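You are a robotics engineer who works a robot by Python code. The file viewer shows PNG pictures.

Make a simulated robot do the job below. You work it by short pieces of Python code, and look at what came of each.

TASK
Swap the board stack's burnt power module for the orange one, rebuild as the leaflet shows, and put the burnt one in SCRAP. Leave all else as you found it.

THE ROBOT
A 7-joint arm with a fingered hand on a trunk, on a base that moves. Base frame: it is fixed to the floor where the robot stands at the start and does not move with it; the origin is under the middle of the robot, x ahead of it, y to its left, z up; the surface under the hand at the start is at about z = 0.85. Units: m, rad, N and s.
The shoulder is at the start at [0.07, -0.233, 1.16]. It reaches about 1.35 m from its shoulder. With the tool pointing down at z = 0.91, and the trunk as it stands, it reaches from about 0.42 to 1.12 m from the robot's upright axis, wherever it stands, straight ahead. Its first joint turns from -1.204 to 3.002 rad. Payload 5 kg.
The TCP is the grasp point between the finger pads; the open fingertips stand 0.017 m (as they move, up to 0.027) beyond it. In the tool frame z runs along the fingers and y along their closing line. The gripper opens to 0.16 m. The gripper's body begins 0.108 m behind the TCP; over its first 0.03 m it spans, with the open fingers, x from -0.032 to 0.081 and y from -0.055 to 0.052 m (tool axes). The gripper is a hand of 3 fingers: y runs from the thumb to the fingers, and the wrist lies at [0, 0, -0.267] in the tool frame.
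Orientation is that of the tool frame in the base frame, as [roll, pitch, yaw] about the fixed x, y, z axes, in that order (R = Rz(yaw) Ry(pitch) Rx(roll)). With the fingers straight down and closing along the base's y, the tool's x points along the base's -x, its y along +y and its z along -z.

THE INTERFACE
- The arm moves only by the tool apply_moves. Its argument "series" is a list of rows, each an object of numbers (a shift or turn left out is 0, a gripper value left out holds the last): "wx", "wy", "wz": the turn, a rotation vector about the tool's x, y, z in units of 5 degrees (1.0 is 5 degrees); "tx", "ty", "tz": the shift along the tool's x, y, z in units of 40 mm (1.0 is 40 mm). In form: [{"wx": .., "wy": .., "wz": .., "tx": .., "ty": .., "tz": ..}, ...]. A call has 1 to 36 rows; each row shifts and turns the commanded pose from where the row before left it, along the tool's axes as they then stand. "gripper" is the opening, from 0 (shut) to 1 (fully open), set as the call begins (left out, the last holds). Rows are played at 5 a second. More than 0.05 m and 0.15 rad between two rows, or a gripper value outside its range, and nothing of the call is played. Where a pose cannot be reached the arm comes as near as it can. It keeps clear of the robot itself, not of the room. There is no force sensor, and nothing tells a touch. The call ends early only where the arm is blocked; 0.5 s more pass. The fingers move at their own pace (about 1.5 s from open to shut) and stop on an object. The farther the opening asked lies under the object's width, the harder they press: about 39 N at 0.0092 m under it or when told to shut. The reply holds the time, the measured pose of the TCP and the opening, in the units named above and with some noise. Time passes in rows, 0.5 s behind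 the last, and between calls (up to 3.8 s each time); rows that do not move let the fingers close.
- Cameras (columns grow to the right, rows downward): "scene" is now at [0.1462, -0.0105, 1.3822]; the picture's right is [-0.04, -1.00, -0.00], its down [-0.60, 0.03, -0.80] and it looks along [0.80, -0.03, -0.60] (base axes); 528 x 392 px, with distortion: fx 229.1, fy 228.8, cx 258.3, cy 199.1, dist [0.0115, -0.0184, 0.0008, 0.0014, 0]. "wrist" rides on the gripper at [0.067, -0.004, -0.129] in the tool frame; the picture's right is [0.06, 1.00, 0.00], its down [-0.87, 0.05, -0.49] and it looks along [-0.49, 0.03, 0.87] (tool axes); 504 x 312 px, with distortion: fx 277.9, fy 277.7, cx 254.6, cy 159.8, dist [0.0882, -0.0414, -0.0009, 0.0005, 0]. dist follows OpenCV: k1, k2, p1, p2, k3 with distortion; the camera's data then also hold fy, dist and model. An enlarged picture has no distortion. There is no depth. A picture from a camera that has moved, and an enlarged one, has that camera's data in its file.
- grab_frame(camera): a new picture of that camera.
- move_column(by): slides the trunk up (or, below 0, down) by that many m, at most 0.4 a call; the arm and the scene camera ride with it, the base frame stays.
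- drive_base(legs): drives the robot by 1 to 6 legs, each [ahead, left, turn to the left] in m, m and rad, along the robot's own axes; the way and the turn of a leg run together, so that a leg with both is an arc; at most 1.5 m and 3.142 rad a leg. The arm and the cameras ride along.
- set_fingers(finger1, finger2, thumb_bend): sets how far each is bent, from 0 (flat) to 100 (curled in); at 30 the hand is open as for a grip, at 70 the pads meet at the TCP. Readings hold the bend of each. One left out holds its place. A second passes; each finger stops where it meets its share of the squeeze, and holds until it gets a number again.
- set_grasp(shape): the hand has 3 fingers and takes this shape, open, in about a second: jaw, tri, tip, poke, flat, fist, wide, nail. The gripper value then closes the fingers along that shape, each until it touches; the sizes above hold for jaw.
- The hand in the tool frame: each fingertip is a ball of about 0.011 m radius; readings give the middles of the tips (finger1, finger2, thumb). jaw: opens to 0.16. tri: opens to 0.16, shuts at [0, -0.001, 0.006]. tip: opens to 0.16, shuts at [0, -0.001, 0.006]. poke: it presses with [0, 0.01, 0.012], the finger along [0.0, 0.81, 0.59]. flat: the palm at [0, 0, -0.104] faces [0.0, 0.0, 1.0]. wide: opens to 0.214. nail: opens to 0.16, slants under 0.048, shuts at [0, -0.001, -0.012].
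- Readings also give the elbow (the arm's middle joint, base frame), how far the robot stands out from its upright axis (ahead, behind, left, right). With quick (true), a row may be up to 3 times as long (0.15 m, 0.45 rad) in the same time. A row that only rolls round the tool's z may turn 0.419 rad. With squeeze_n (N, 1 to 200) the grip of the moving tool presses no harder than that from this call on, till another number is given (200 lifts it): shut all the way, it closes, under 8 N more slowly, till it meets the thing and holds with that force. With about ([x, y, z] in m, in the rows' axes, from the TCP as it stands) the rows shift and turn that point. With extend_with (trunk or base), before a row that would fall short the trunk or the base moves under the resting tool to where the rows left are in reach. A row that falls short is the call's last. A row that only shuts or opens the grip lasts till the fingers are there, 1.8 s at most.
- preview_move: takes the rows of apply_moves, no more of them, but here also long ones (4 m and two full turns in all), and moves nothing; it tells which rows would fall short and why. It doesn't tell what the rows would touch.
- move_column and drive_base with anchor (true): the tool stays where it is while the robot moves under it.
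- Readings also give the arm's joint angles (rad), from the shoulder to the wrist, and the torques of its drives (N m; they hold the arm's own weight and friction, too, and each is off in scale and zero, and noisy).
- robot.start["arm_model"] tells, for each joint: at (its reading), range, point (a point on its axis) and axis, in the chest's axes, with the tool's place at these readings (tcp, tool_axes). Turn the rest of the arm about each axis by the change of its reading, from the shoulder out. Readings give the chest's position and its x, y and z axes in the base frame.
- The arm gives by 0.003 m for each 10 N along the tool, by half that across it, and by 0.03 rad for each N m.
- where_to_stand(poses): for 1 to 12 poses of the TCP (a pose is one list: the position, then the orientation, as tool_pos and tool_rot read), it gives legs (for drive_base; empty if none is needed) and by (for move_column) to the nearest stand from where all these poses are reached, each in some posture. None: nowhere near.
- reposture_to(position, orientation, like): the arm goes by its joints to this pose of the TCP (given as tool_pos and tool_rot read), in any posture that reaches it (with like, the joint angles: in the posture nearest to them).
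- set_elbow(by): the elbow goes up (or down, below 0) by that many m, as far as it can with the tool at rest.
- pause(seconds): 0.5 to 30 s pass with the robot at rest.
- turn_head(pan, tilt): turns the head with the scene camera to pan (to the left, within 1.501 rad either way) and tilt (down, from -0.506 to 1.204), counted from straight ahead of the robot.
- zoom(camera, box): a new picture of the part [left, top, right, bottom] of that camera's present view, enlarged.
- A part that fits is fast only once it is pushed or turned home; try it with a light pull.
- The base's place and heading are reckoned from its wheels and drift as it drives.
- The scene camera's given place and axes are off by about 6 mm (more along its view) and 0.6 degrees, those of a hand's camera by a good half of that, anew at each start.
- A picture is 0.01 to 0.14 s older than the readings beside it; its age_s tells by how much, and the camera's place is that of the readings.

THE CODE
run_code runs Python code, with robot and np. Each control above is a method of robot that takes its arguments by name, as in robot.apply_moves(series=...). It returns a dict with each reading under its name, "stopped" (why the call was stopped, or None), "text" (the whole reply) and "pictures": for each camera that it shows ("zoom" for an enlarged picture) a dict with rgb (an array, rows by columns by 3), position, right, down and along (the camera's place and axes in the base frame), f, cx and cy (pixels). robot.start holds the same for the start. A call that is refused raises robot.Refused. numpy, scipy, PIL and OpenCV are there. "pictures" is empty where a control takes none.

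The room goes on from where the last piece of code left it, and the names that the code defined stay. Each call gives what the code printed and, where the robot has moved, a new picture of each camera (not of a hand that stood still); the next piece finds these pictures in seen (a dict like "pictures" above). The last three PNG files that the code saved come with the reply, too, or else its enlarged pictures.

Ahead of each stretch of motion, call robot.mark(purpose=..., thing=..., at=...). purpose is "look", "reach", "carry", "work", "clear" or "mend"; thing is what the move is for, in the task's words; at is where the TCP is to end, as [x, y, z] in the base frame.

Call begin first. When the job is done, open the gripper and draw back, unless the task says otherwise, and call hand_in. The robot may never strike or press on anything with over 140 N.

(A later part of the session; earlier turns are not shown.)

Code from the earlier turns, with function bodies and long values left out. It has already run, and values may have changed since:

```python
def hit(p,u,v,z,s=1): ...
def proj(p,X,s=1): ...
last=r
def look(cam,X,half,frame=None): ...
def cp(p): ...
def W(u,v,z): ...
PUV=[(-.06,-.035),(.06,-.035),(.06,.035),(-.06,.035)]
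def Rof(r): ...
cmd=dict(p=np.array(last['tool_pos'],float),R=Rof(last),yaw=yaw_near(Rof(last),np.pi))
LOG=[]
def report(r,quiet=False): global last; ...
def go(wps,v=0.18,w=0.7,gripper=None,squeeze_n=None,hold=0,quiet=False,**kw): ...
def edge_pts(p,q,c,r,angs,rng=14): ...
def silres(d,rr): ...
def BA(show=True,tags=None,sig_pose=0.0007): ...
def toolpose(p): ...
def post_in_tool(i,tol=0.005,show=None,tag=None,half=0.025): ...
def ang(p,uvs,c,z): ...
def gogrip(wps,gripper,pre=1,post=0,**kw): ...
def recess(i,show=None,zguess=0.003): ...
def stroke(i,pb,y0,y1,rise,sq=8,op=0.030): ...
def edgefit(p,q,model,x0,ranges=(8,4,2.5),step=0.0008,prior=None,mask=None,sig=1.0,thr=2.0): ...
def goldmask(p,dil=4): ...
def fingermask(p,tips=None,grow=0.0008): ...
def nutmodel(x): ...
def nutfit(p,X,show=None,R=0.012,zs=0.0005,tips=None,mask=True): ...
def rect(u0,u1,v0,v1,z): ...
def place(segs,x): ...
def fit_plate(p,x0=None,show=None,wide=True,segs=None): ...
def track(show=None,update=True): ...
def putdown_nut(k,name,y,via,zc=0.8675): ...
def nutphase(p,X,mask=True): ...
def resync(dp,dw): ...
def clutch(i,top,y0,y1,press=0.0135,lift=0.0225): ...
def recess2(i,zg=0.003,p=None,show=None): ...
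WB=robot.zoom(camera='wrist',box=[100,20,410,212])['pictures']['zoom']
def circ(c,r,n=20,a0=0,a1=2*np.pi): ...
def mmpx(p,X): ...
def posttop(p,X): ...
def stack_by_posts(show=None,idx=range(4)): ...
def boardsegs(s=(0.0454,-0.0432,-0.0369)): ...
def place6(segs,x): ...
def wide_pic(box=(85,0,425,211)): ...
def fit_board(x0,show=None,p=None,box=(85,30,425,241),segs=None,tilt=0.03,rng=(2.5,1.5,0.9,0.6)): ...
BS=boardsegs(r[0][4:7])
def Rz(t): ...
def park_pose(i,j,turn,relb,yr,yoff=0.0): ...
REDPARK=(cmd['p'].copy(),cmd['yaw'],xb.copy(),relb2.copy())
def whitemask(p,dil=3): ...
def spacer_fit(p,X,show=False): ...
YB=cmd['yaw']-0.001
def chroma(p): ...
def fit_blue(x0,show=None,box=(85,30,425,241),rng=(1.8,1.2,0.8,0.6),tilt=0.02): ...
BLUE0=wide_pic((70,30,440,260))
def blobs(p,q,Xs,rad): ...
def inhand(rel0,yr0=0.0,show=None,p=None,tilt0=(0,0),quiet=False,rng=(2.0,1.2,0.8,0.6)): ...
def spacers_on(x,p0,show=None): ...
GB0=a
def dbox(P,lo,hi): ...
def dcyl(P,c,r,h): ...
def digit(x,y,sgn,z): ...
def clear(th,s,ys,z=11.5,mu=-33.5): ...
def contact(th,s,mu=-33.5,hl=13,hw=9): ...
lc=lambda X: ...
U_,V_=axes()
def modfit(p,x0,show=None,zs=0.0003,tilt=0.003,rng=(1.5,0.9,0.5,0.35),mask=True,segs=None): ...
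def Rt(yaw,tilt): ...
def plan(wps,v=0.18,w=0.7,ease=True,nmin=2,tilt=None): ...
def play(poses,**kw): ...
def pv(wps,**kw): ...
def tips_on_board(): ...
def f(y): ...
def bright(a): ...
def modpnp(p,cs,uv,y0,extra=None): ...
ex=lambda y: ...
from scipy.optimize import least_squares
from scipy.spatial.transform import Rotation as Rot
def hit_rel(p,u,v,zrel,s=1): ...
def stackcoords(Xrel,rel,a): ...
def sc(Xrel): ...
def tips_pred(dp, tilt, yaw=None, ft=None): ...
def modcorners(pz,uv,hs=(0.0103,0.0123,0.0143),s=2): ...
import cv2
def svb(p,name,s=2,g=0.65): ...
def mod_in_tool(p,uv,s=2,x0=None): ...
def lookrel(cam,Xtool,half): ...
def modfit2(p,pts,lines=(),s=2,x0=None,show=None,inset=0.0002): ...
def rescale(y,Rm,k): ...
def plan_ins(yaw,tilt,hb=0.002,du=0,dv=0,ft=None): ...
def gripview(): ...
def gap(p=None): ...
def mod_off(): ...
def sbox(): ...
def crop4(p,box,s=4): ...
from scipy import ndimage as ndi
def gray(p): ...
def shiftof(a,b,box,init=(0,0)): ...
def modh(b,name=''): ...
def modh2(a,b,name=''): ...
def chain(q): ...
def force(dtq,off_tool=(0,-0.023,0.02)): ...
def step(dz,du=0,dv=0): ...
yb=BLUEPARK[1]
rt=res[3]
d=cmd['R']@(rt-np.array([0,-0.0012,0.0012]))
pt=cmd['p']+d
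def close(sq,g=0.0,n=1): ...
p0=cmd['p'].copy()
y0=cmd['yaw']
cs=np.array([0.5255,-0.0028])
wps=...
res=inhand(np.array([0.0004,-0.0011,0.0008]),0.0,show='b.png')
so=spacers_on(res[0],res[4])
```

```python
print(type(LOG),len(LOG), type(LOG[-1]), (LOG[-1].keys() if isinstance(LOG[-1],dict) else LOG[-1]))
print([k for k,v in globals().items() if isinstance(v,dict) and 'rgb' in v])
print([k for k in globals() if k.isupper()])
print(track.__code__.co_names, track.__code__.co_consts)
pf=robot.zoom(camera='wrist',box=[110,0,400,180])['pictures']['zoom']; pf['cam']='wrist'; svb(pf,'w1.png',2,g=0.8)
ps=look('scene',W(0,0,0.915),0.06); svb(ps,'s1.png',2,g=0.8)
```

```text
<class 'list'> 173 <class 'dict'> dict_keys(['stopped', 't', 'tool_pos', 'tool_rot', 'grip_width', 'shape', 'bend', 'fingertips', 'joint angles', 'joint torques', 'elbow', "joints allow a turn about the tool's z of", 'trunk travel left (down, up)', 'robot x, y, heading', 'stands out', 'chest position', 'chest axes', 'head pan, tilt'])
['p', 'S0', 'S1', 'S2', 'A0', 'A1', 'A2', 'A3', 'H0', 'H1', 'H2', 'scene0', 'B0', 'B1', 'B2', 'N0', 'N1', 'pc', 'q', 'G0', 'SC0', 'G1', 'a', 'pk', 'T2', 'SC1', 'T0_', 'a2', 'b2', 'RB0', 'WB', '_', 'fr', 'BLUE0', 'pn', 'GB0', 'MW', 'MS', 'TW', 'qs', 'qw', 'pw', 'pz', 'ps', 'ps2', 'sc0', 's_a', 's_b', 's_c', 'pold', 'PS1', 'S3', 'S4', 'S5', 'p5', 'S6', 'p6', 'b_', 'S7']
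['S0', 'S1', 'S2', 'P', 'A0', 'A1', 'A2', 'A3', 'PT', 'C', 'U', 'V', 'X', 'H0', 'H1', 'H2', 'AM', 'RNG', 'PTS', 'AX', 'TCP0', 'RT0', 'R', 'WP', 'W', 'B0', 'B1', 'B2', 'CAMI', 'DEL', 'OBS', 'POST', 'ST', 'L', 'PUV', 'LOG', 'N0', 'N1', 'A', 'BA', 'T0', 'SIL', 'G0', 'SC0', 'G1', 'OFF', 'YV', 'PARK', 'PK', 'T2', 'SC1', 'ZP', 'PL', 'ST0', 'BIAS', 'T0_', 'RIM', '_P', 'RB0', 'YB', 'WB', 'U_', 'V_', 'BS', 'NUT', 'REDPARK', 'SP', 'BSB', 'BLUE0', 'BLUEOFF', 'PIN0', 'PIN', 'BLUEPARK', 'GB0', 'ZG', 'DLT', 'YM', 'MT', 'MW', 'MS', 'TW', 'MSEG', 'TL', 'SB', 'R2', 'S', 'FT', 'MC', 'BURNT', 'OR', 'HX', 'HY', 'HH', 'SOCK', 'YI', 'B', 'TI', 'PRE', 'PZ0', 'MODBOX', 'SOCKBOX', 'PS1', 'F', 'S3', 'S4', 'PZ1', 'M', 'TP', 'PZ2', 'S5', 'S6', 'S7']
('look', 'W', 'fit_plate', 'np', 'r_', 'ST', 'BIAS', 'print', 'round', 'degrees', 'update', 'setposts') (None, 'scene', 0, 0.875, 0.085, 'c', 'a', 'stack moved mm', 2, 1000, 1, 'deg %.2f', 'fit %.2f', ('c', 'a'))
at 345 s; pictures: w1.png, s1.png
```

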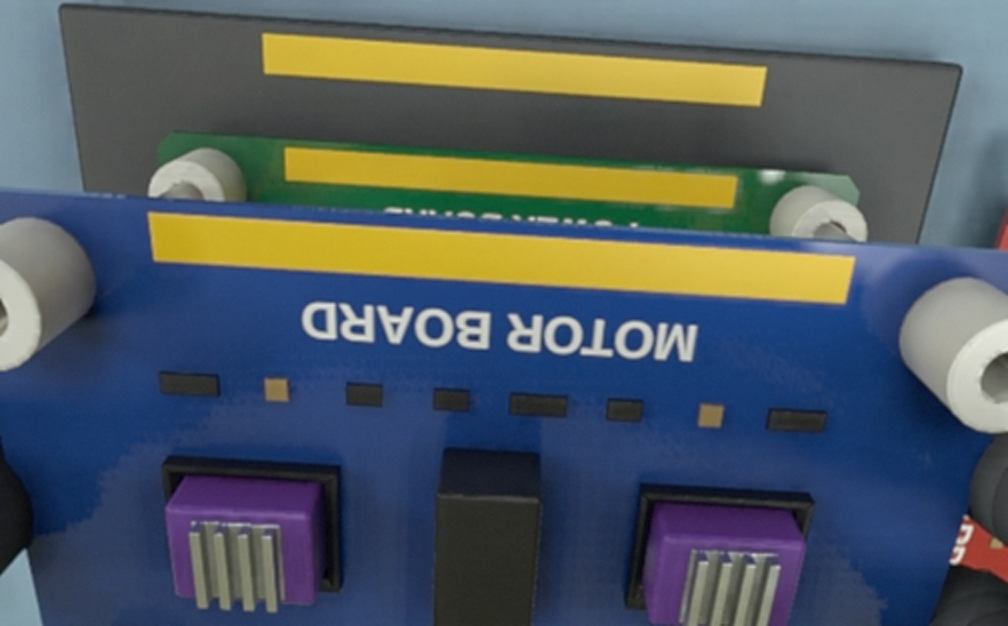

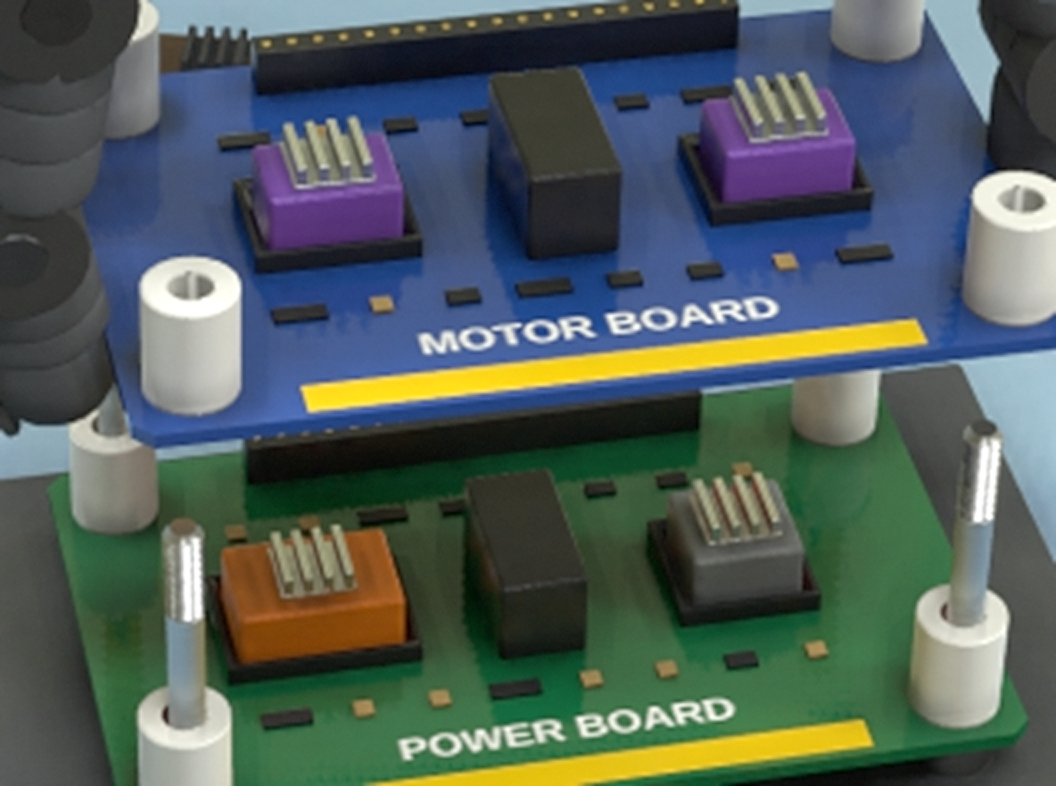

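```python
for n in ('GB0','BLUE0','WB','RB0'):
    p_=globals()[n]; print(n,p_['rgb'].shape,p_['f'],p_.get('cam'))
svb(GB0,'g0.png',2,g=0.8); svb(BLUE0,'g1.png',2,g=0.8); svb(WB,'g2.png',2,g=0.8)
```

```text
GB0 (393, 528, 3) 2544.7 scene
BLUE0 (313, 504, 3) 382.8 wrist
WB (313, 504, 3) 459.2 wrist
RB0 (393, 528, 3) 2482.5 scene
at 345 s; pictures: g0.png, g1.png, g2.png
```

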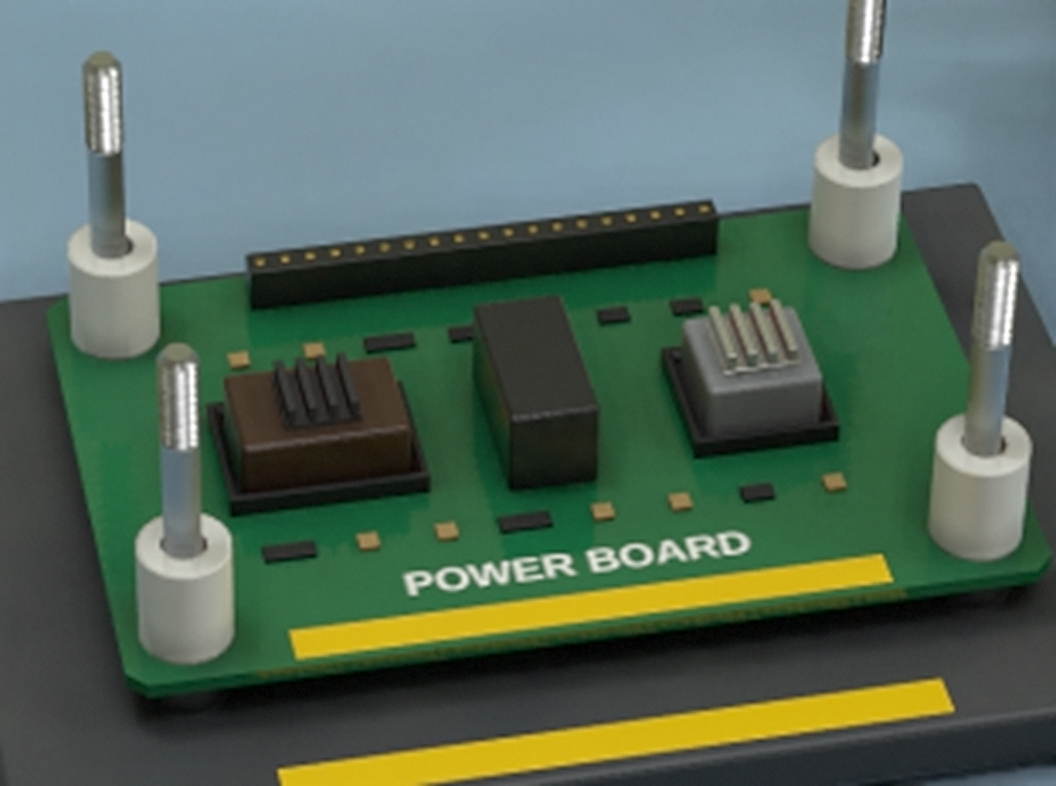

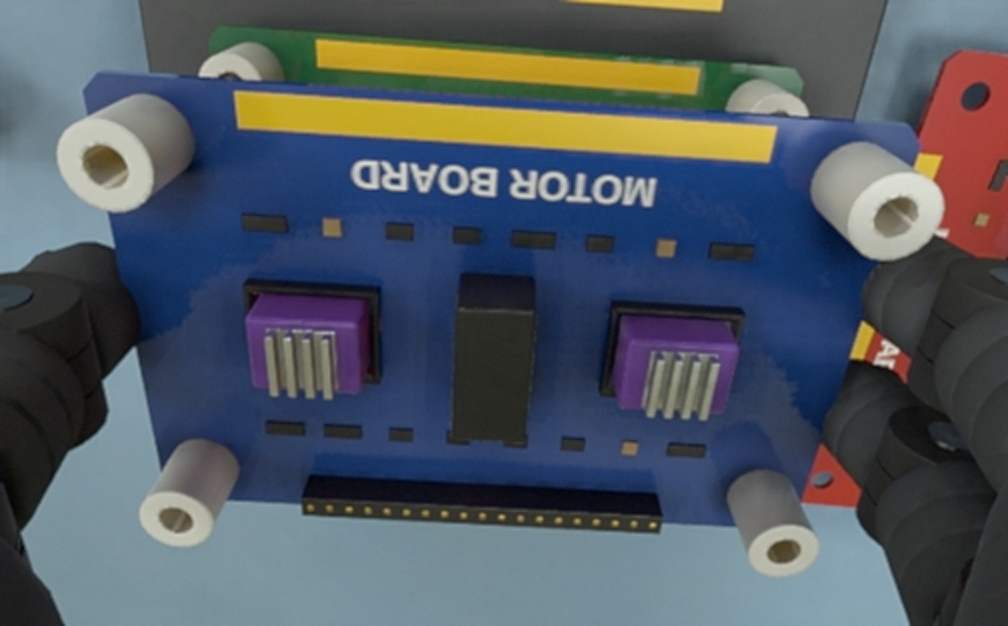

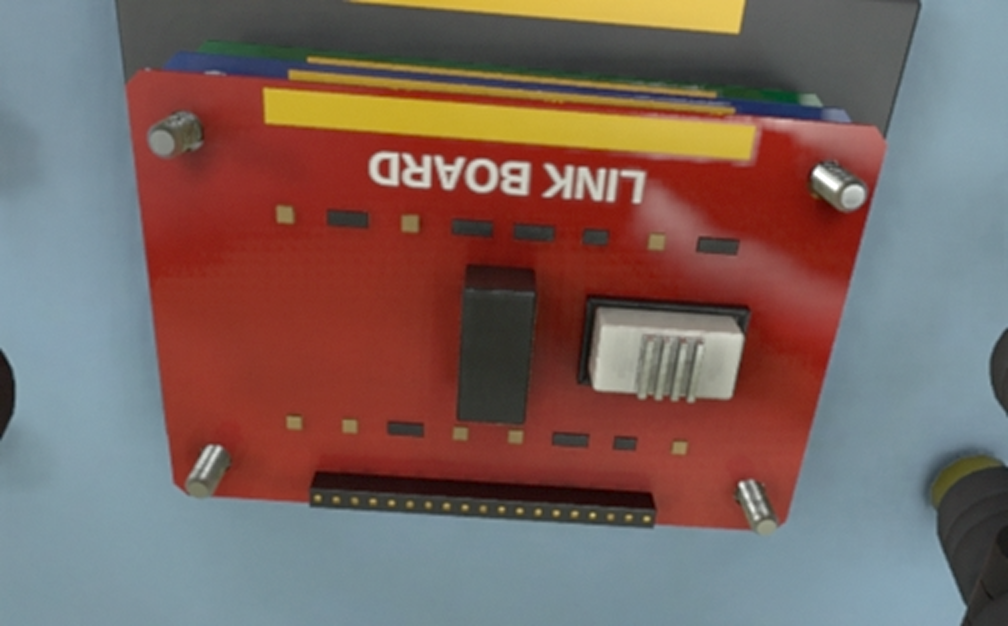

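```python
def yel(p): 
    im=p['rgb'].astype(float); return (im[...,0]+im[...,1])/2-im[...,2]
def edge_line(I,A,B,s=2,n=25,w=3.0,t0=0.08,t1=0.92):
    A=(np.array(A,float)+0.5)/s-0.5;B=(np.array(B,float)+0.5)/s-0.5; d=(B-A)/np.linalg.norm(B-A); nn=np.array([-d[1],d[0]]); P=[]
    ts=np.linspace(-w,w,25)
    for t in np.linspace(t0,t1,n):
        c=A+(B-A)*t; pr=ndi.map_coordinates(I,[c[1]+ts*nn[1],c[0]+ts*nn[0]],order=1,mode='nearest')
        g=np.abs(np.gradient(pr)); g=np.maximum(g-0.3*g.max(),0)
        P.append(c+nn*(g@ts)/g.sum())
    P=np.array(P); c=P.mean(0); dd=np.linalg.svd(P-c)[2][0]
    return c,dd
def inter(l1,l2):
    t=np.linalg.solve(np.c_[l1[1],-l2[1]],l2[0]-l1[0]); return l1[0]+t[0]*l1[1]
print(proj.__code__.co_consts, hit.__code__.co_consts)
# calibration picture
qW=cp(WB); tW,RW=toolpose(WB)
tipsW={1:(162,142),0:(853,196),2:(201,484),3:(765,523)}
def stackpt(y,u,v,dz):
    a=y[2]; return np.array([y[0]+u*np.sin(a)+v*np.cos(a), y[1]-u*np.cos(a)+v*np.sin(a), y[3]+dz])
def f(y): return np.concatenate([np.array(proj(qW,stackpt(y,*PUV[i],0),2)).ravel()[:2]-tipsW[i] for i in range(4)])
sol=least_squares(f,[0.5255,-0.003,-0.369,0.9269],x_scale=[.001,.001,.01,.001]); yW=sol.x; print(yW,np.abs(sol.fun).max())
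def tostack(y,X):
    a=y[2]; d=X[:2]-y[:2]; return np.array([d[0]*np.sin(a)-d[1]*np.cos(a), d[0]*np.cos(a)+d[1]*np.sin(a)])*1000
zp=yW[3]-(0.9269-0.8582)
I=yel(WB); lb=edge_line(I,(460,10),(741,33)); ll=edge_line(I,(741,33),(745,2),n=8,t0=0.2,t1=0.8)
c=inter(lb,ll); print('corner',tostack(yW,hit(qW,c[0],c[1],zp)), 'edge',tostack(yW,hit(qW,*(lb[0]-60*lb[1]*np.sign(lb[1][0])),zp)))
G=gray(WB)
for A,B in (((117,2),(126,88)),((918,8),(887,130))):
    l=edge_line(G,A,B); print('side',tostack(yW,hit(qW,*l[0],zp)))
```

```text
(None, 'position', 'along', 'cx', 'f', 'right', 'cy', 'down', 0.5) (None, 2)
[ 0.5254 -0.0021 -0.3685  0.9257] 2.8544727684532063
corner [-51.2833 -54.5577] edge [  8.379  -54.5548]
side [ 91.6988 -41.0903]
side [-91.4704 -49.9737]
at 345 s; pictures: none, as the robot has not moved
```

```python
def stripe_now(p,cs,s=2,z=0.8582):
    I=yel(p); q=cp(p)
    Ls=[edge_line(I,cs[i],cs[(i+1)%4],s=s,n=(30 if i%2==0 else 8),t0=(0.05 if i%2==0 else 0.2),t1=(0.95 if i%2==0 else 0.8)) for i in range(4)]
    return [inter(Ls[i-1],Ls[i]) for i in range(4)]
qf=cp(pf); tf,Rf=toolpose(pf); print(tf,cmd['p'])
cs_=stripe_now(pf,[(262,33),(767,68),(762,106),(265,73)])
y0=np.array([0.5255,-0.0028,-0.369,0.9269])
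print([tostack(y0,hit(qf,*c,0.8582)).round(2) for c in cs_])
G=gray(pf)
for A,B in (((62,20),(84,185)),((960,80),(918,238)),((90,5),(940,62))):
    l=edge_line(G,A,B); print('side',tostack(y0,hit(qf,*l[0],0.8582)).round(2))
cg=stripe_now(pf,[(285,148),(737,176),(733,207),(287,180)])
print('green stripe',[tostack(y0,hit(qf,*c,0.8724)).round(2) for c in cg]); print(BS)
ims=[]
for i in range(4):
    u,v=tipsW[i]; u//=2;v//=2
    im=cv2.resize(WB['rgb'][v-12:v+12,u-12:u+12],None,fx=10,fy=10,interpolation=cv2.INTER_CUBIC)[:,:,::-1].copy()
    pp=np.array(proj(qW,stackpt(yW,*PUV[i],0),1)).ravel()[:2]
    cv2.drawMarker(im,(int((pp[0]-(u-12)+0.5)*10),int((pp[1]-(v-12)+0.5)*10)),(0,255,0),cv2.MARKER_CROSS,10); ims.append(im)
cv2.imwrite('t.png',np.hstack(ims))
```

```text
[ 0.5248 -0.0031  0.9509] [ 0.5255 -0.0028  0.95  ]
[array([ 51.26, -61.95]), array([-50.51, -62.  ]), array([-50.55, -54.67]), array([ 51.24, -54.71])]
side [ 91.19 -46.75]
side [-90.32 -46.82]
side [  0.82 -64.94]
green stripe [array([ 45.01, -42.88]), array([-44.92, -42.78]), array([-44.86, -36.72]), array([ 45.11, -36.64])]
[((-0.07, -0.041, 0), (-0.07, 0.041, 0)), ((0.07, -0.041, 0), (0.07, 0.041, 0)), ((-0.066, 0.045, 0), (-0.044, 0.045, 0)), ((0.044, 0.045, 0), (0.066, 0.045, 0)), ((np.float64(-0.045150197707840525), np.float64(-0.04378756189165216), 0), (np.float64(0.045150197707840525), np.float64(-0.04378756189165216), 0)), ((np.float64(0.045150197707840525), np.float64(-0.04378756189165216), 0), (np.float64(0.045150197707840525), np.float64(-0.037649744086273265), 0)), ((np.float64(0.045150197707840525), np.float64(-0.037649744086273265), 0), (np.float64(-0.045150197707840525), np.float64(-0.037649744086273265), 0)), ((np.float64(-0.045150197707840525), np.float64(-0.037649744086273265), 0), (np.float64(-0.045150197707840525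), np.float64(-0.04378756189165216), 0))]
at 345 s; pictures: t.png
```

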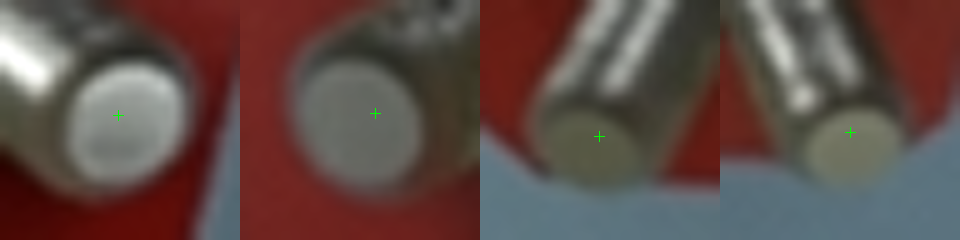

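```python
crop_c={0:(127,123),1:(118,123),2:(110,150),3:(132,148)}
tips1={i:np.array([tipsW[i][0]//2-12+crop_c[i][0]/10-0.5,tipsW[i][1]//2-12+crop_c[i][1]/10-0.5]) for i in range(4)}
def f(y): return np.concatenate([np.array(proj(qW,stackpt(y,*PUV[i],0),1)).ravel()[:2]-tips1[i] for i in range(4)])
sol=least_squares(f,[0.5255,-0.003,-0.369,0.9269],x_scale=[.001,.001,.01,.001]); yW=sol.x; print(yW,np.abs(sol.fun).max())
zp=yW[3]-(0.9269-0.8582)
print('corner',tostack(yW,hit(qW,c[0],c[1],zp)), 'edge',tostack(yW,hit(qW,*(lb[0]-60*lb[1]*np.sign(lb[1][0])),zp)))
G=gray(WB)
for A,B in (((117,2),(126,88)),((918,8),(887,130))):
    l=edge_line(G,A,B); print('side',tostack(yW,hit(qW,*l[0],zp)))
```

```text
[ 0.5254 -0.0022 -0.3682  0.9269] 0.22170216451306146
corner [-51.1653 -54.6352] edge [  8.1914 -54.6516]
side [ 91.089 -41.283]
side [-91.1451 -50.0616]
at 345 s; pictures: none, as the robot has not moved
```

```python
DZP=-(0.9269-0.8582)
def stack_by_plate(box=(110,0,400,180),y0=None,show=None,quiet=False):
    p=robot.zoom(camera='wrist',box=list(box))['pictures']['zoom']; p['cam']='wrist'
    q=cp(p); t,Rr=toolpose(p)
    y=np.array([0.5255,-0.0028,-0.369,0.9269]) if y0 is None else np.array(y0)
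    I=yel(p); G=gray(p); H,Wd=G.shape
    segs=[(I,(-0.049,-0.05465),(0.049,-0.05465),1,-54.65,30),(I,(-0.05115,-0.0605),(-0.05115,-0.056),0,-51.15,6),(I,(0.05115,-0.0605),(0.05115,-0.056),0,51.15,6),(G,(0.0911,-0.060),(0.0911,-0.045),0,91.1,10),(G,(-0.0911,-0.060),(-0.0911,-0.045),0,-91.1,10)]
    for it,w in enumerate((6,3,3)):
        obs=[]
        for Im,a_,b_,k,val,n in segs:
            A=np.array(proj(q,stackpt(y,*a_,DZP),1)).ravel()[:2];B=np.array(proj(q,stackpt(y,*b_,DZP),1)).ravel()[:2]
            d=(B-A)/np.linalg.norm(B-A); nn=np.array([-d[1],d[0]]); ts=np.linspace(-w,w,8*w+1)
            for tt in np.linspace(0,1,n):
                c=A+(B-A)*tt
                if not(3<c[0]<Wd-4 and 3<c[1]<H-4): continue
                pr=ndi.map_coordinates(Im,[c[1]+ts*nn[1],c[0]+ts*nn[0]],order=1,mode='nearest')
                g=np.abs(np.gradient(pr)); 
                if g.max()<1.0: continue
                g=np.maximum(g-0.3*g.max(),0); obs.append((c+nn*(g@ts)/g.sum(),k,val))
        f=lambda y: np.array([tostack(y,hit(q,c[0],c[1],y[3]+DZP))[k]-val for c,k,val in obs])
        sol=least_squares(f,y,x_scale=[.001,.001,.01,.001],loss='soft_l1',f_scale=0.15); y=sol.x
    rel=np.r_[y[:2],y[3]]-t
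    if not quiet: print('plate fit n',len(obs),'rms %.2f'%np.sqrt(np.mean(sol.fun**2)),'centre-tool',(rel*1000).round(2),'a %.4f'%y[2],'world',y.round(4))
    if show:
        im=cv2.resize(p['rgb'],None,fx=2,fy=2)[:,:,::-1].copy()
        for c,k,v in obs: cv2.circle(im,(int(c[0]*2+0.5),int(c[1]*2+0.5)),1,(0,255,0),-1)
        cv2.imwrite(show,im)
    return y,Rr.T@rel,np.arctan2(Rr[1,0],Rr[0,0])-y[2],Rr
def hole_offsets(res,pl,so=None):
    # board holes relative to the post tips, in stack axes (mm)
    xb,relb,yr,rt,pic=res; tb,Rb=toolpose(pic); y,relt,yawrel,Rr=pl
    yawb=np.arctan2(Rb[1,0],Rb[0,0])
    ys=np.r_[(tb+Rb@relt)[:2],yawb-yawrel,(tb+Rb@relt)[2]]
    out=[]
    for i in range(4):
        Xh=np.array(place6([((PUV[i][0],PUV[i][1],0),(0,0,0))],xb))[0][0]
        out.append(np.r_[tostack(ys,Xh)-np.array(PUV[i])*1000,(Xh[2]-ys[3])*1000])
    out=np.array(out); print('hole - post (u,v,z) mm',out.round(2).tolist(),'mean',out.mean(0).round(2))
    P=np.array(PUV)*1000; rot=np.sum(P[:,0]*out[:,1]-P[:,1]*out[:,0])/np.sum(P**2); print('rot mrad %.1f'%(rot*1000))
    return out,rot
pl=stack_by_plate(show='w1.png')
off,rot=hole_offsets(res,pl); print(PUV, so)
```

```text
plate fit n 62 rms 0.04 centre-tool [  0.62  -0.13 -24.9 ] a -0.3693 world [ 0.5254 -0.0032 -0.3693  0.926 ]
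hole - post (u,v,z) mm [[1.85, -1.15, 26.03], [1.83, -0.83, 24.13], [1.62, -0.84, 22.64], [1.64, -1.16, 24.53]] mean [ 1.74 -1.   24.33]
rot mrad 2.8
[(-0.06, -0.035), (0.06, -0.035), (0.06, 0.035), (-0.06, 0.035)] [[-0.4279 -0.1636]
 [-0.2393 -0.4637]
 [-0.188  -0.51  ]
 [ 0.0377 -0.2049]]
at 345 s; pictures: w1.png
```

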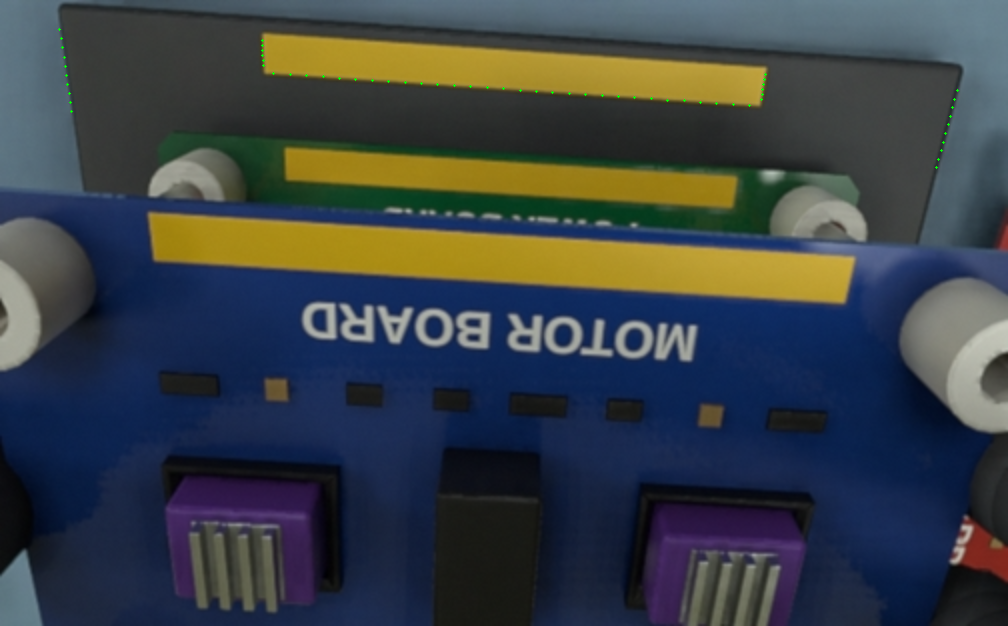

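```python
if '_Rt0' not in globals(): _Rt0=Rt
PITCH=0.0
def Rt(yaw,tilt): return _Rt0(yaw,tilt)@Rot.from_rotvec([0,PITCH,0]).as_matrix()
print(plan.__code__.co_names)
# tool x points to the front (-v) at this yaw; front is high -> turn so that +x goes down (toward +z tool)
PITCH=-0.018
Rn=Rt(YB-0.002,0.015); print('x axis',Rn[:,0].round(3),'y axis',Rn[:,1].round(3), 'V',V_)
d=(-(off[:,0].mean()-0.1)*U_-(off[:,1].mean()-0.15)*V_)/1000
pt=cmd['p']+d+[0,0,(5.0-off[:,2].mean())/1000]
print(pt)
```

```text
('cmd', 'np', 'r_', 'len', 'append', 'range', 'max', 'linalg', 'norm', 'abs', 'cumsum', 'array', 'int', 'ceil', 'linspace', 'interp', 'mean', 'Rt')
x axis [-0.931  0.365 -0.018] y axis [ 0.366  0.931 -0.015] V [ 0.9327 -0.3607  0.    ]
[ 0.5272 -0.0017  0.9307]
at 345 s; pictures: none, as the robot has not moved
```

```python
YS=YB-0.002; TS=0.015
r=go([(pt+[0,0,0.010],YS,0.03,TS),(pt,YS,0.025,TS)],v=0.03)
def status(show=True):
    global res,pl,off,rot,so
    res=inhand(res[3],res[2],show='b.png' if show else None)
    so=spacers_on(res[0],res[4]) if SPACERS else None
    pl=stack_by_plate(box=(80,0,430,217))
    off,rot=hole_offsets(res,pl)
SPACERS=True
status()
ps=look('scene',W(0,-0.01,0.925),0.06); svb(ps,'s1.png',2,g=0.8)
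```

```text
t 346.6 stop None pos [0.5261, -0.0016, 0.9326] err mm [-1.1  0.1  1.9] mrad [ 3. -2.  1.] grip 0.133 yaw 2.767
   q [-0.463, 2.243, 0.396, 2.211, -1.086, 0.346, 1.464] tq [23.06, 27.83, 10.98, -7.43, -0.19, -0.04, -0.25]
   tips [[0.0159, 0.0763, 0.0064], [-0.0147, 0.0775, 0.0063], [0.0002, -0.0806, 0.0054]] [37.0, 37.0, 36.0]
board: fit 0.20 n 238 pins 19 0.05 centre-tool [-0.9311 -1.4051 -0.5495] in tool [ 0.367  -1.6405  0.5634] yaw rel 0.0056 tilt u,v mrad [-3.5621 -0.7377]
spacer - hole (u,v) mm [[0.25, -0.16], [-0.26, -0.47], [-0.11, -0.45], [0.04, -0.21]]
plate fit n 62 rms 0.05 centre-tool [-0.98 -1.74 -5.97] a -0.3693 world [ 0.5258 -0.0028 -0.3693  0.9262]
hole - post (u,v,z) mm [[-0.23, -0.25, 5.5], [-0.23, 0.1, 5.59], [-0.43, 0.1, 5.34], [-0.43, -0.25, 5.25]] mean [-0.33 -0.08  5.42]
rot mrad 2.9
at 347 s; pictures: scene, wrist, b.png, s1.png
```

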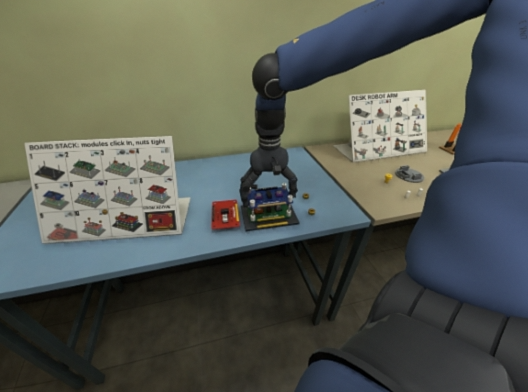

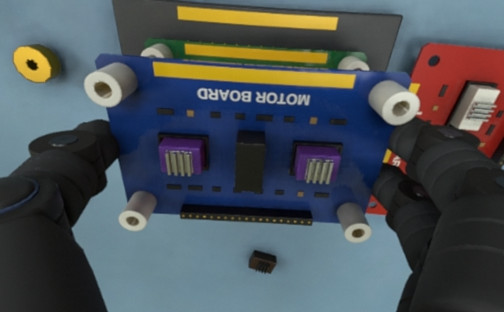

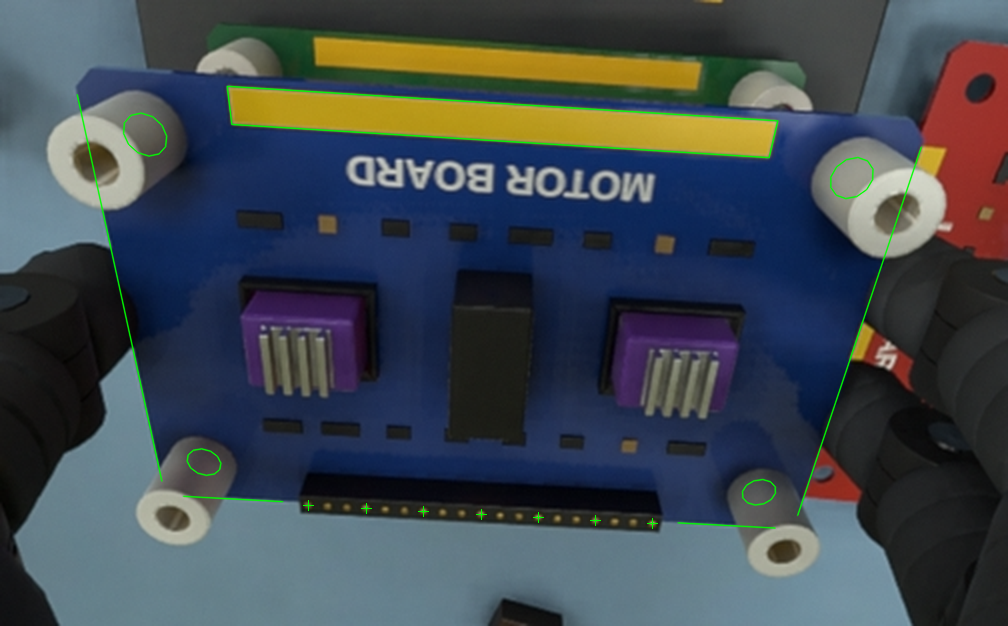

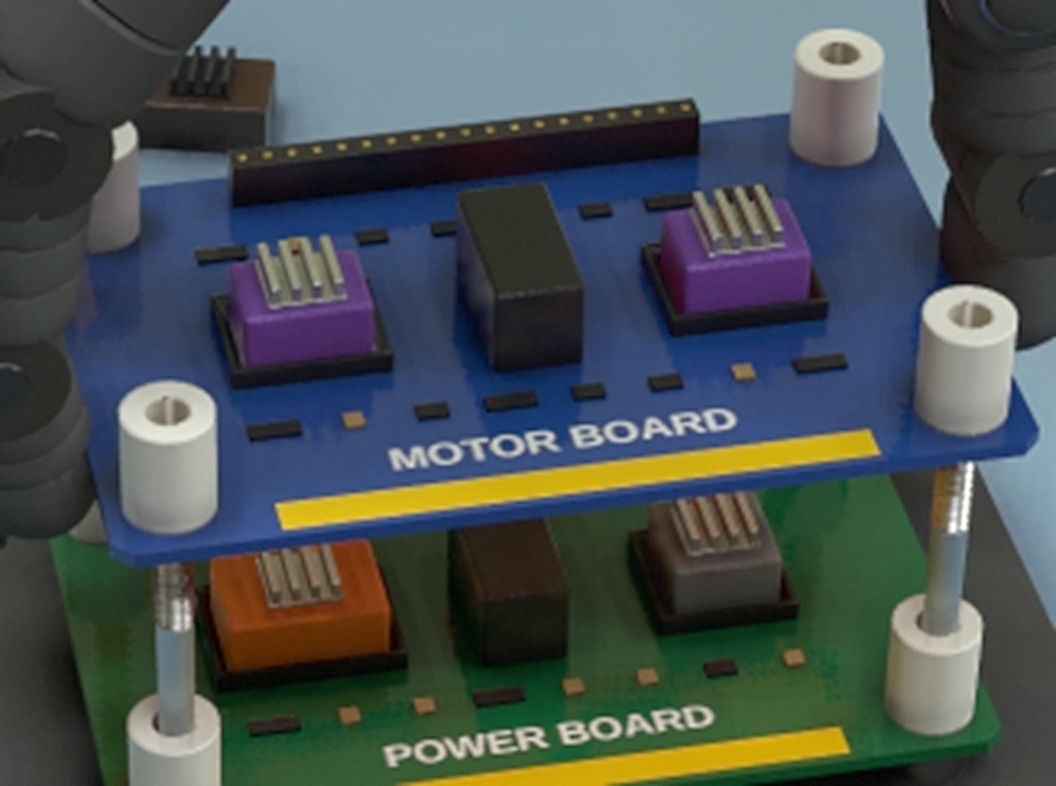

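```python
tq0=np.array(last['joint torques'])
d=(0.42*U_+0.25*V_)/1000; YS-=0.003
p0=cmd['p'].copy()
r=go([(p0+d+[0,0,-0.002],YS,0.01,TS),(p0+d+[0,0,-0.0095],YS,0.010,TS)],v=0.01)
print('F',force(np.array(last['joint torques'])-tq0,(0,0,0)).round(1))
status()
ps=look('scene',W(0,-0.01,0.925),0.06); svb(ps,'s1.png',2,g=0.8)
```

```text
t 348.1 stop None pos [0.527, -0.0028, 0.9222] err mm [-0.2 -0.6  1. ] mrad [ 2. -1.  3.] grip 0.133 yaw 2.764
   q [-0.478, 2.241, 0.393, 2.211, -1.077, 0.33, 1.466] tq [24.07, 27.61, 11.04, -6.7, -0.18, -0.16, -0.21]
   tips [[0.0159, 0.0763, 0.0064], [-0.0147, 0.0775, 0.0063], [0.0002, -0.0806, 0.0054]] [37.0, 37.0, 36.0]
F [0.  0.1 0.6]
board: fit 0.20 n 238 pins 19 0.05 centre-tool [-0.9361 -1.4007 -0.54  ] in tool [ 0.3708 -1.6384  0.5551] yaw rel 0.0055 tilt u,v mrad [-5.3942 -1.369 ]
spacer - hole (u,v) mm [[0.34, -0.22], [-0.29, -0.58], [-0.01, -0.68], [0.17, -0.36]]
plate fit n 62 rms 0.04 centre-tool [-1.44 -1.29  3.9 ] a -0.3701 world [ 0.524  -0.0033 -0.3701  0.9263]
hole - post (u,v,z) mm [[0.02, 0.35, -4.33], [0.02, 0.67, -4.17], [-0.17, 0.67, -4.54], [-0.17, 0.35, -4.71]] mean [-0.08  0.51 -4.44]
rot mrad 2.7
at 348 s; pictures: scene, wrist, b.png, s1.png
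```

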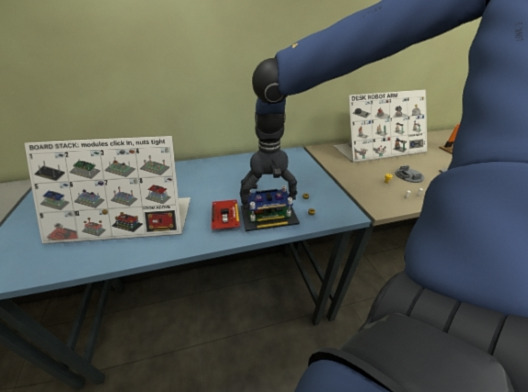

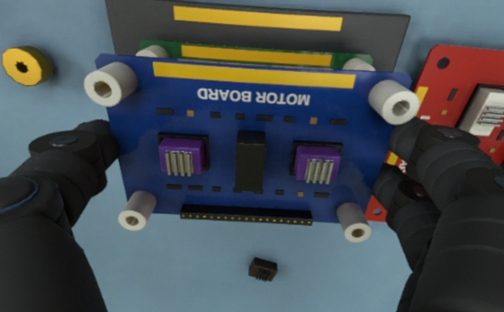

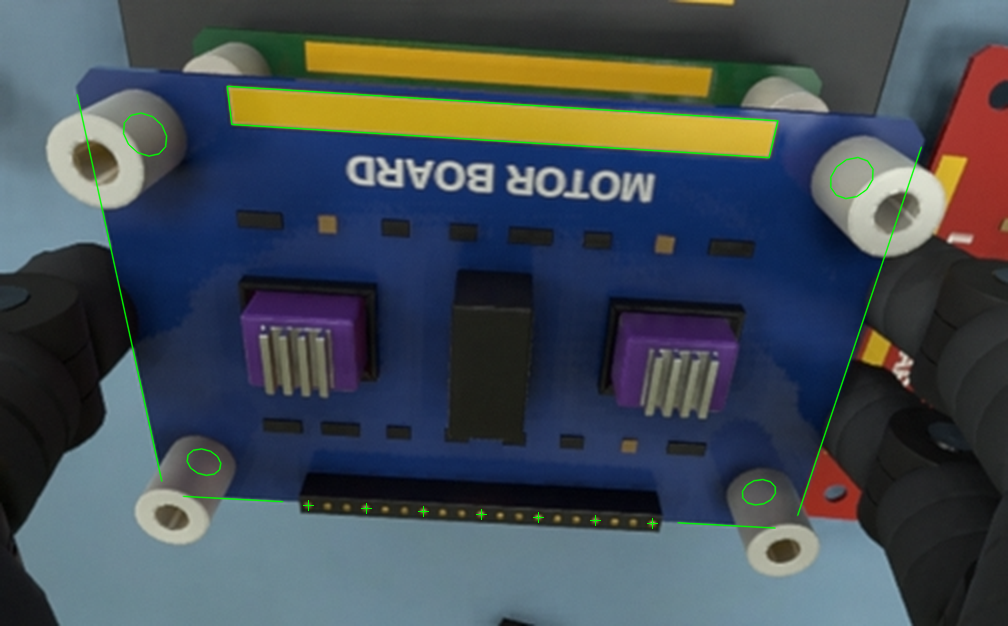

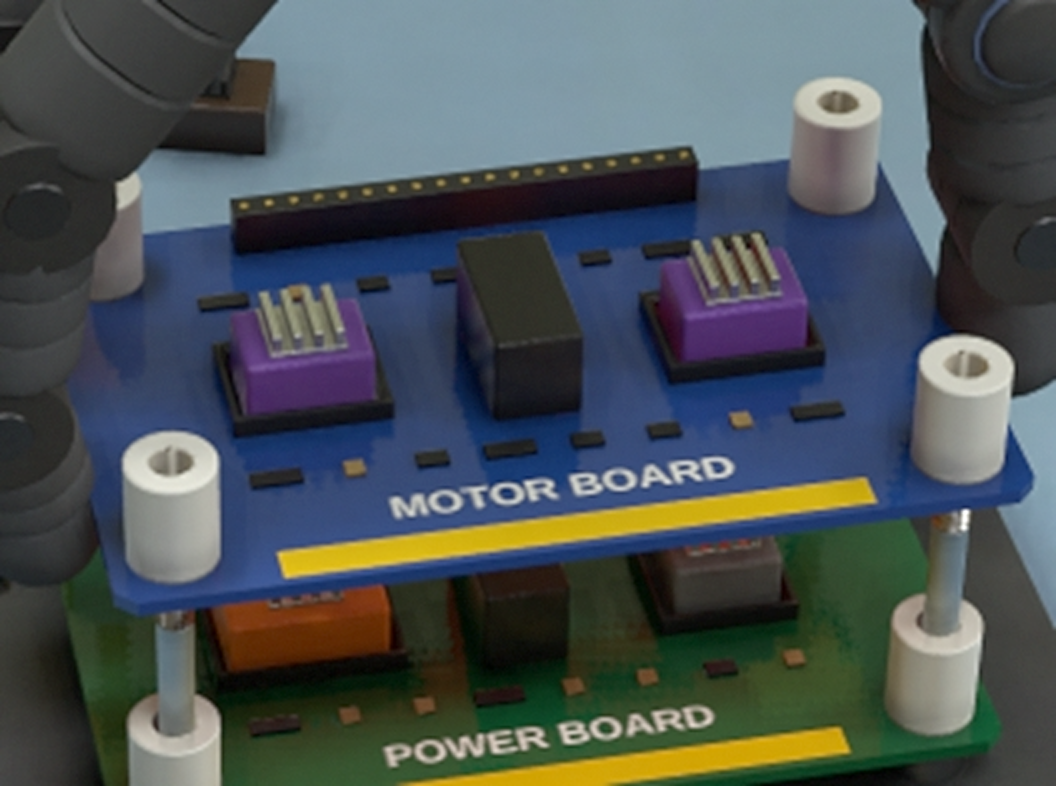

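```python
d=(0.05*U_-0.4*V_)/1000
p0=cmd['p'].copy()
r=go([(p0+d+[0,0,-0.005],YS,0.02,TS),(p0+d+[0,0,-0.026],YS,0.025,TS),(p0+d+[0,0,-0.0302],YS,0.012,TS)],v=0.025)
print('F',force(np.array(last['joint torques'])-tq0,(0,0,0)).round(1))
res=inhand(res[3],res[2],show='b.png')
x,rel,tp,R=stack_by_posts(show='posts.png')
print('board top below post tops mm',(res[1][2]-rel[2])*1000, 'offset',sc(res[1])[:2])
ps=look('scene',W(0,-0.01,0.90),0.06); svb(ps,'s1.png',2,g=0.8)
```

```text
t 350.2 stop None pos [0.5273, -0.0026, 0.8915] err mm [ 0.5 -0.5  0.5] mrad [ 1. -2.  5.] grip 0.133 yaw 2.764
   q [-0.534, 2.231, 0.394, 2.217, -1.054, 0.274, 1.473] tq [24.42, 27.1, 11.08, -6.31, -0.11, -0.13, -0.24]
   tips [[0.0159, 0.0763, 0.0064], [-0.0147, 0.0775, 0.0063], [0.0002, -0.0806, 0.0054]] [37.0, 37.0, 36.0]
F [-0.2 -0.1  0.7]
board: fit 0.19 n 238 pins 19 0.05 centre-tool [-0.9165 -1.4048 -0.5153] in tool [ 0.3537 -1.6357  0.5277] yaw rel 0.0056 tilt u,v mrad [-4.2074  1.2022]
posts: resid mm 0.06 centre-tool [-0.8865 -1.508  33.3957] a -0.3682 yaw rel 0.0031 world [ 0.5247 -0.0036  0.9267]
board top below post tops mm -33.91100898620958 offset [-0.0854 -0.0651]
at 350 s; pictures: scene, wrist, b.png, posts.png, s1.png
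```

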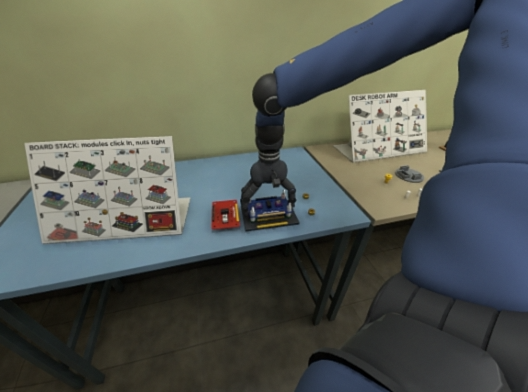

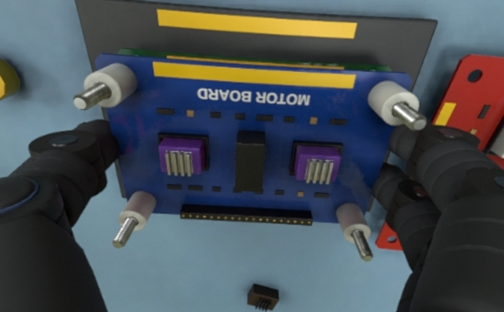

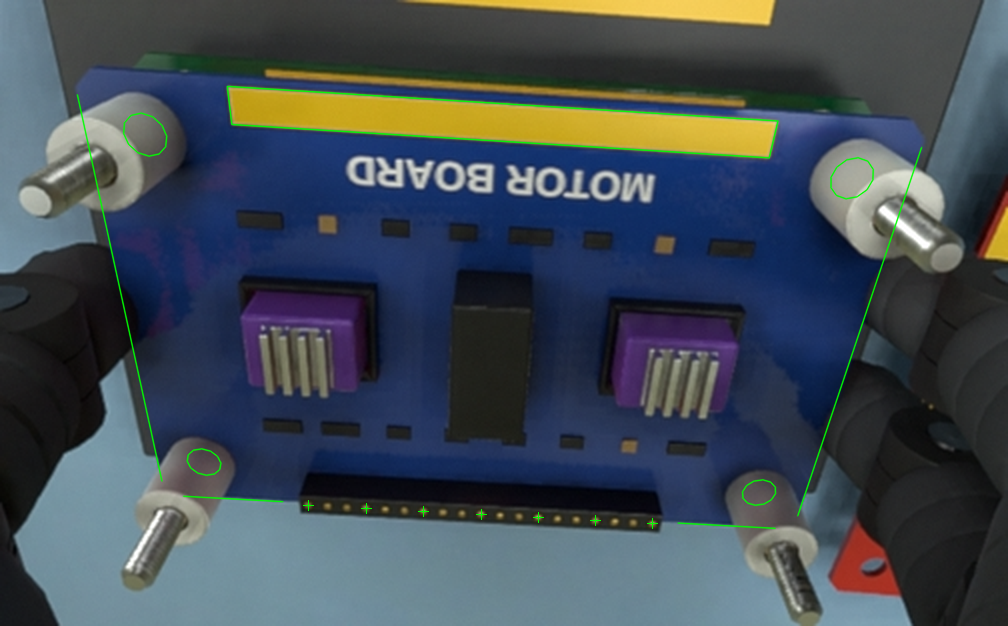

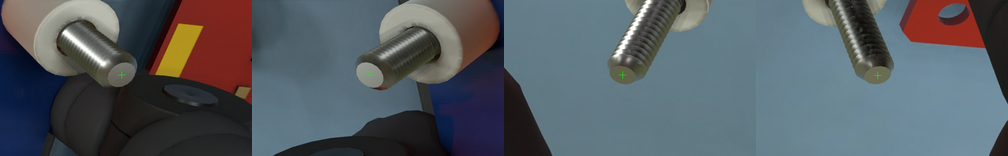

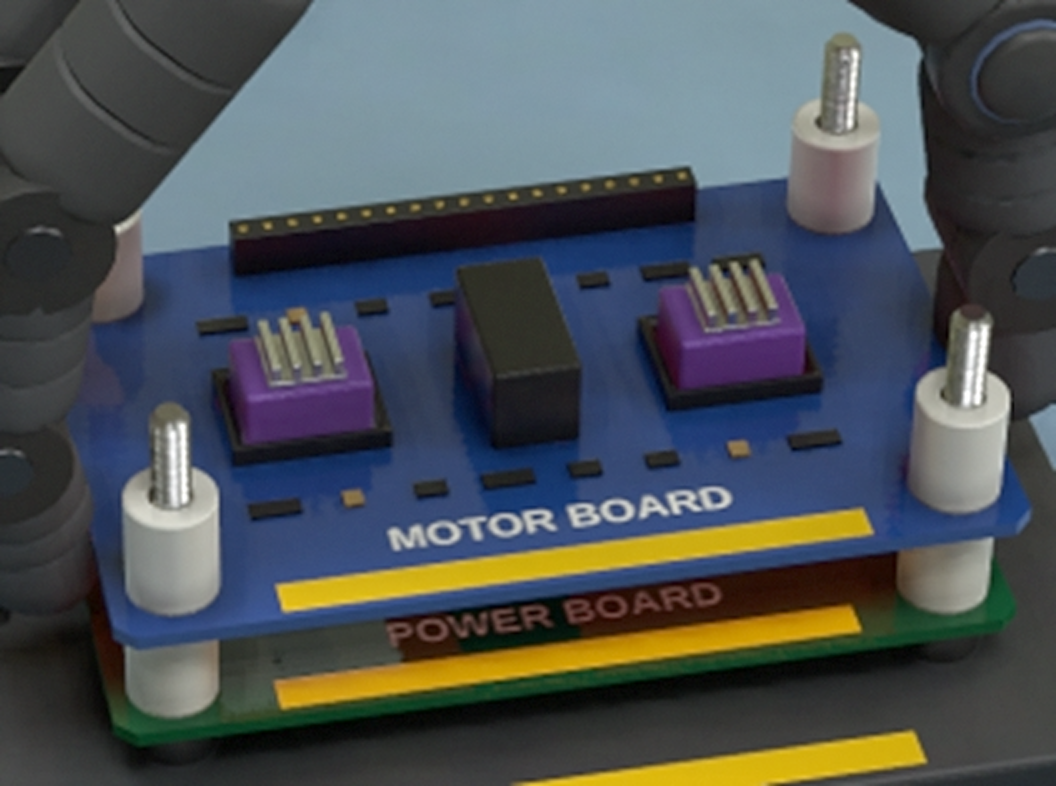

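```python
r=go([(cmd['p']+[0,0,-0.0010],YS,0.01,TS)],v=0.01)
res=inhand(res[3],res[2]); x,rel,tp,R=stack_by_posts(); print('board top below post tops mm',(res[1][2]-rel[2])*1000)
print(REDPARK)
pr=np.array(REDPARK[0]); yr_=REDPARK[1]
p0=cmd['p'].copy()
robot.mark(purpose='clear',thing='blue motor board',at=[float(p0[0]),float(p0[1]),0.958])
r=close(30,g=1.0)
res=inhand(res[3],res[2]); x,rel,tp,R=stack_by_posts(); print('board top below post tops mm',(res[1][2]-rel[2])*1000,'offset',sc(res[1])[:2])
PITCH=0.0
robot.mark(purpose='reach',thing='red link board',at=[float(pr[0]),float(pr[1]),0.868])
wps=[(np.r_[p0[:2],0.935],YS,0.12,0),(np.r_[0.92*p0[:2]+0.08*pr[:2],0.960],YS+0.05,0.15,0),(np.r_[0.45*p0[:2]+0.55*pr[:2],0.965],0.45*YS+0.55*yr_,0.15,0),(np.r_[pr[:2],0.950],yr_-0.08,0.15,0),(np.r_[pr[:2],0.910],yr_,0.1,0)]
r=go(wps,v=0.15,w=0.7)
res=inhand(np.array([0,-0.0012,last['tool_pos'][2]-0.8672]),0.0,show='b.png')
```

```text
t 351.1 stop None pos [0.5273, -0.0036, 0.8925] err mm [ 0.5 -1.5  2.5] mrad [ 1. -2.  5.] grip 0.1305 yaw 2.764
   q [-0.536, 2.231, 0.393, 2.215, -1.054, 0.274, 1.471] tq [24.37, 27.04, 10.84, -5.67, -0.13, -0.16, -0.28]
   tips [[0.016, 0.0753, 0.0065], [-0.0146, 0.0758, 0.007], [-0.0003, -0.0791, 0.0052]] [38.0, 38.0, 37.0]
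board: fit 0.20 n 238 pins 19 0.06 centre-tool [-0.8969 -1.1012  0.1888] in tool [ 0.4322 -1.3543 -0.1784] yaw rel 0.0066 tilt u,v mrad [-3.0727  0.501 ]
posts: resid mm 0.04 centre-tool [-1.0941 -1.0635 34.1573] a -0.3682 yaw rel 0.0034 world [ 0.5254 -0.0025  0.9251]
board top below post tops mm -33.968477294892274
(array([0.5971, 0.1265, 0.8659]), np.float64(4.299427000594665), array([ 0.5972,  0.1275,  1.1564,  0.8667, -0.0015,  0.0001]), array([ 0.0011, -0.0008, -0.    ]))
t 352.2 stop None pos [0.5259, -0.0017, 0.8909] err mm [-0.9  0.4  0.9] mrad [ 1. -2.  5.] grip 0.1592 yaw 2.764
   q [-0.536, 2.229, 0.393, 2.217, -1.052, 0.272, 1.471] tq [24.27, 27.29, 10.71, -5.97, -0.18, -0.06, -0.21]
   tips [[0.0153, 0.0906, 0.006], [-0.0155, 0.09, 0.0064], [-0.0009, -0.0928, 0.0044]] [30.0, 30.0, 31.0]
board: fit 0.19 n 238 pins 19 0.05 centre-tool [-0.6642 -0.9003  0.6069] in tool [ 0.2801 -1.0877 -0.5988] yaw rel 0.0083 tilt u,v mrad [1.3213 0.2422]
posts: resid mm 0.01 centre-tool [-0.4198 -1.1758 34.7906] a -0.3691 yaw rel 0.0032 world [ 0.525  -0.0039  0.9258]
board top below post tops mm -34.183651468530755 offset [-0.1687 -0.3273]
t 356.0 stop None pos [0.5961, 0.1272, 0.9105] err mm [-1.   0.7  0.5] mrad [-2. -3.  3.] grip 0.1593 yaw 4.299
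   q [-0.745, 2.416, 0.665, 2.098, -1.035, 0.356, 0.106] tq [32.25, 17.89, 10.97, -7.62, -0.2, 0.08, -0.19]
   tips [[0.0153, 0.0906, 0.006], [-0.0149, 0.0901, 0.0072], [-0.0009, -0.0928, 0.0044]] [30.0, 30.0, 30.0]
board: fit 0.25 n 238 pins 19 0.07 centre-tool [  2.2571  -0.7311 -44.2193] in tool [-0.2765 -2.29   44.2228] yaw rel -0.0045 tilt u,v mrad [2.6557 0.0698]
at 356 s; pictures: scene, wrist, b.png
```

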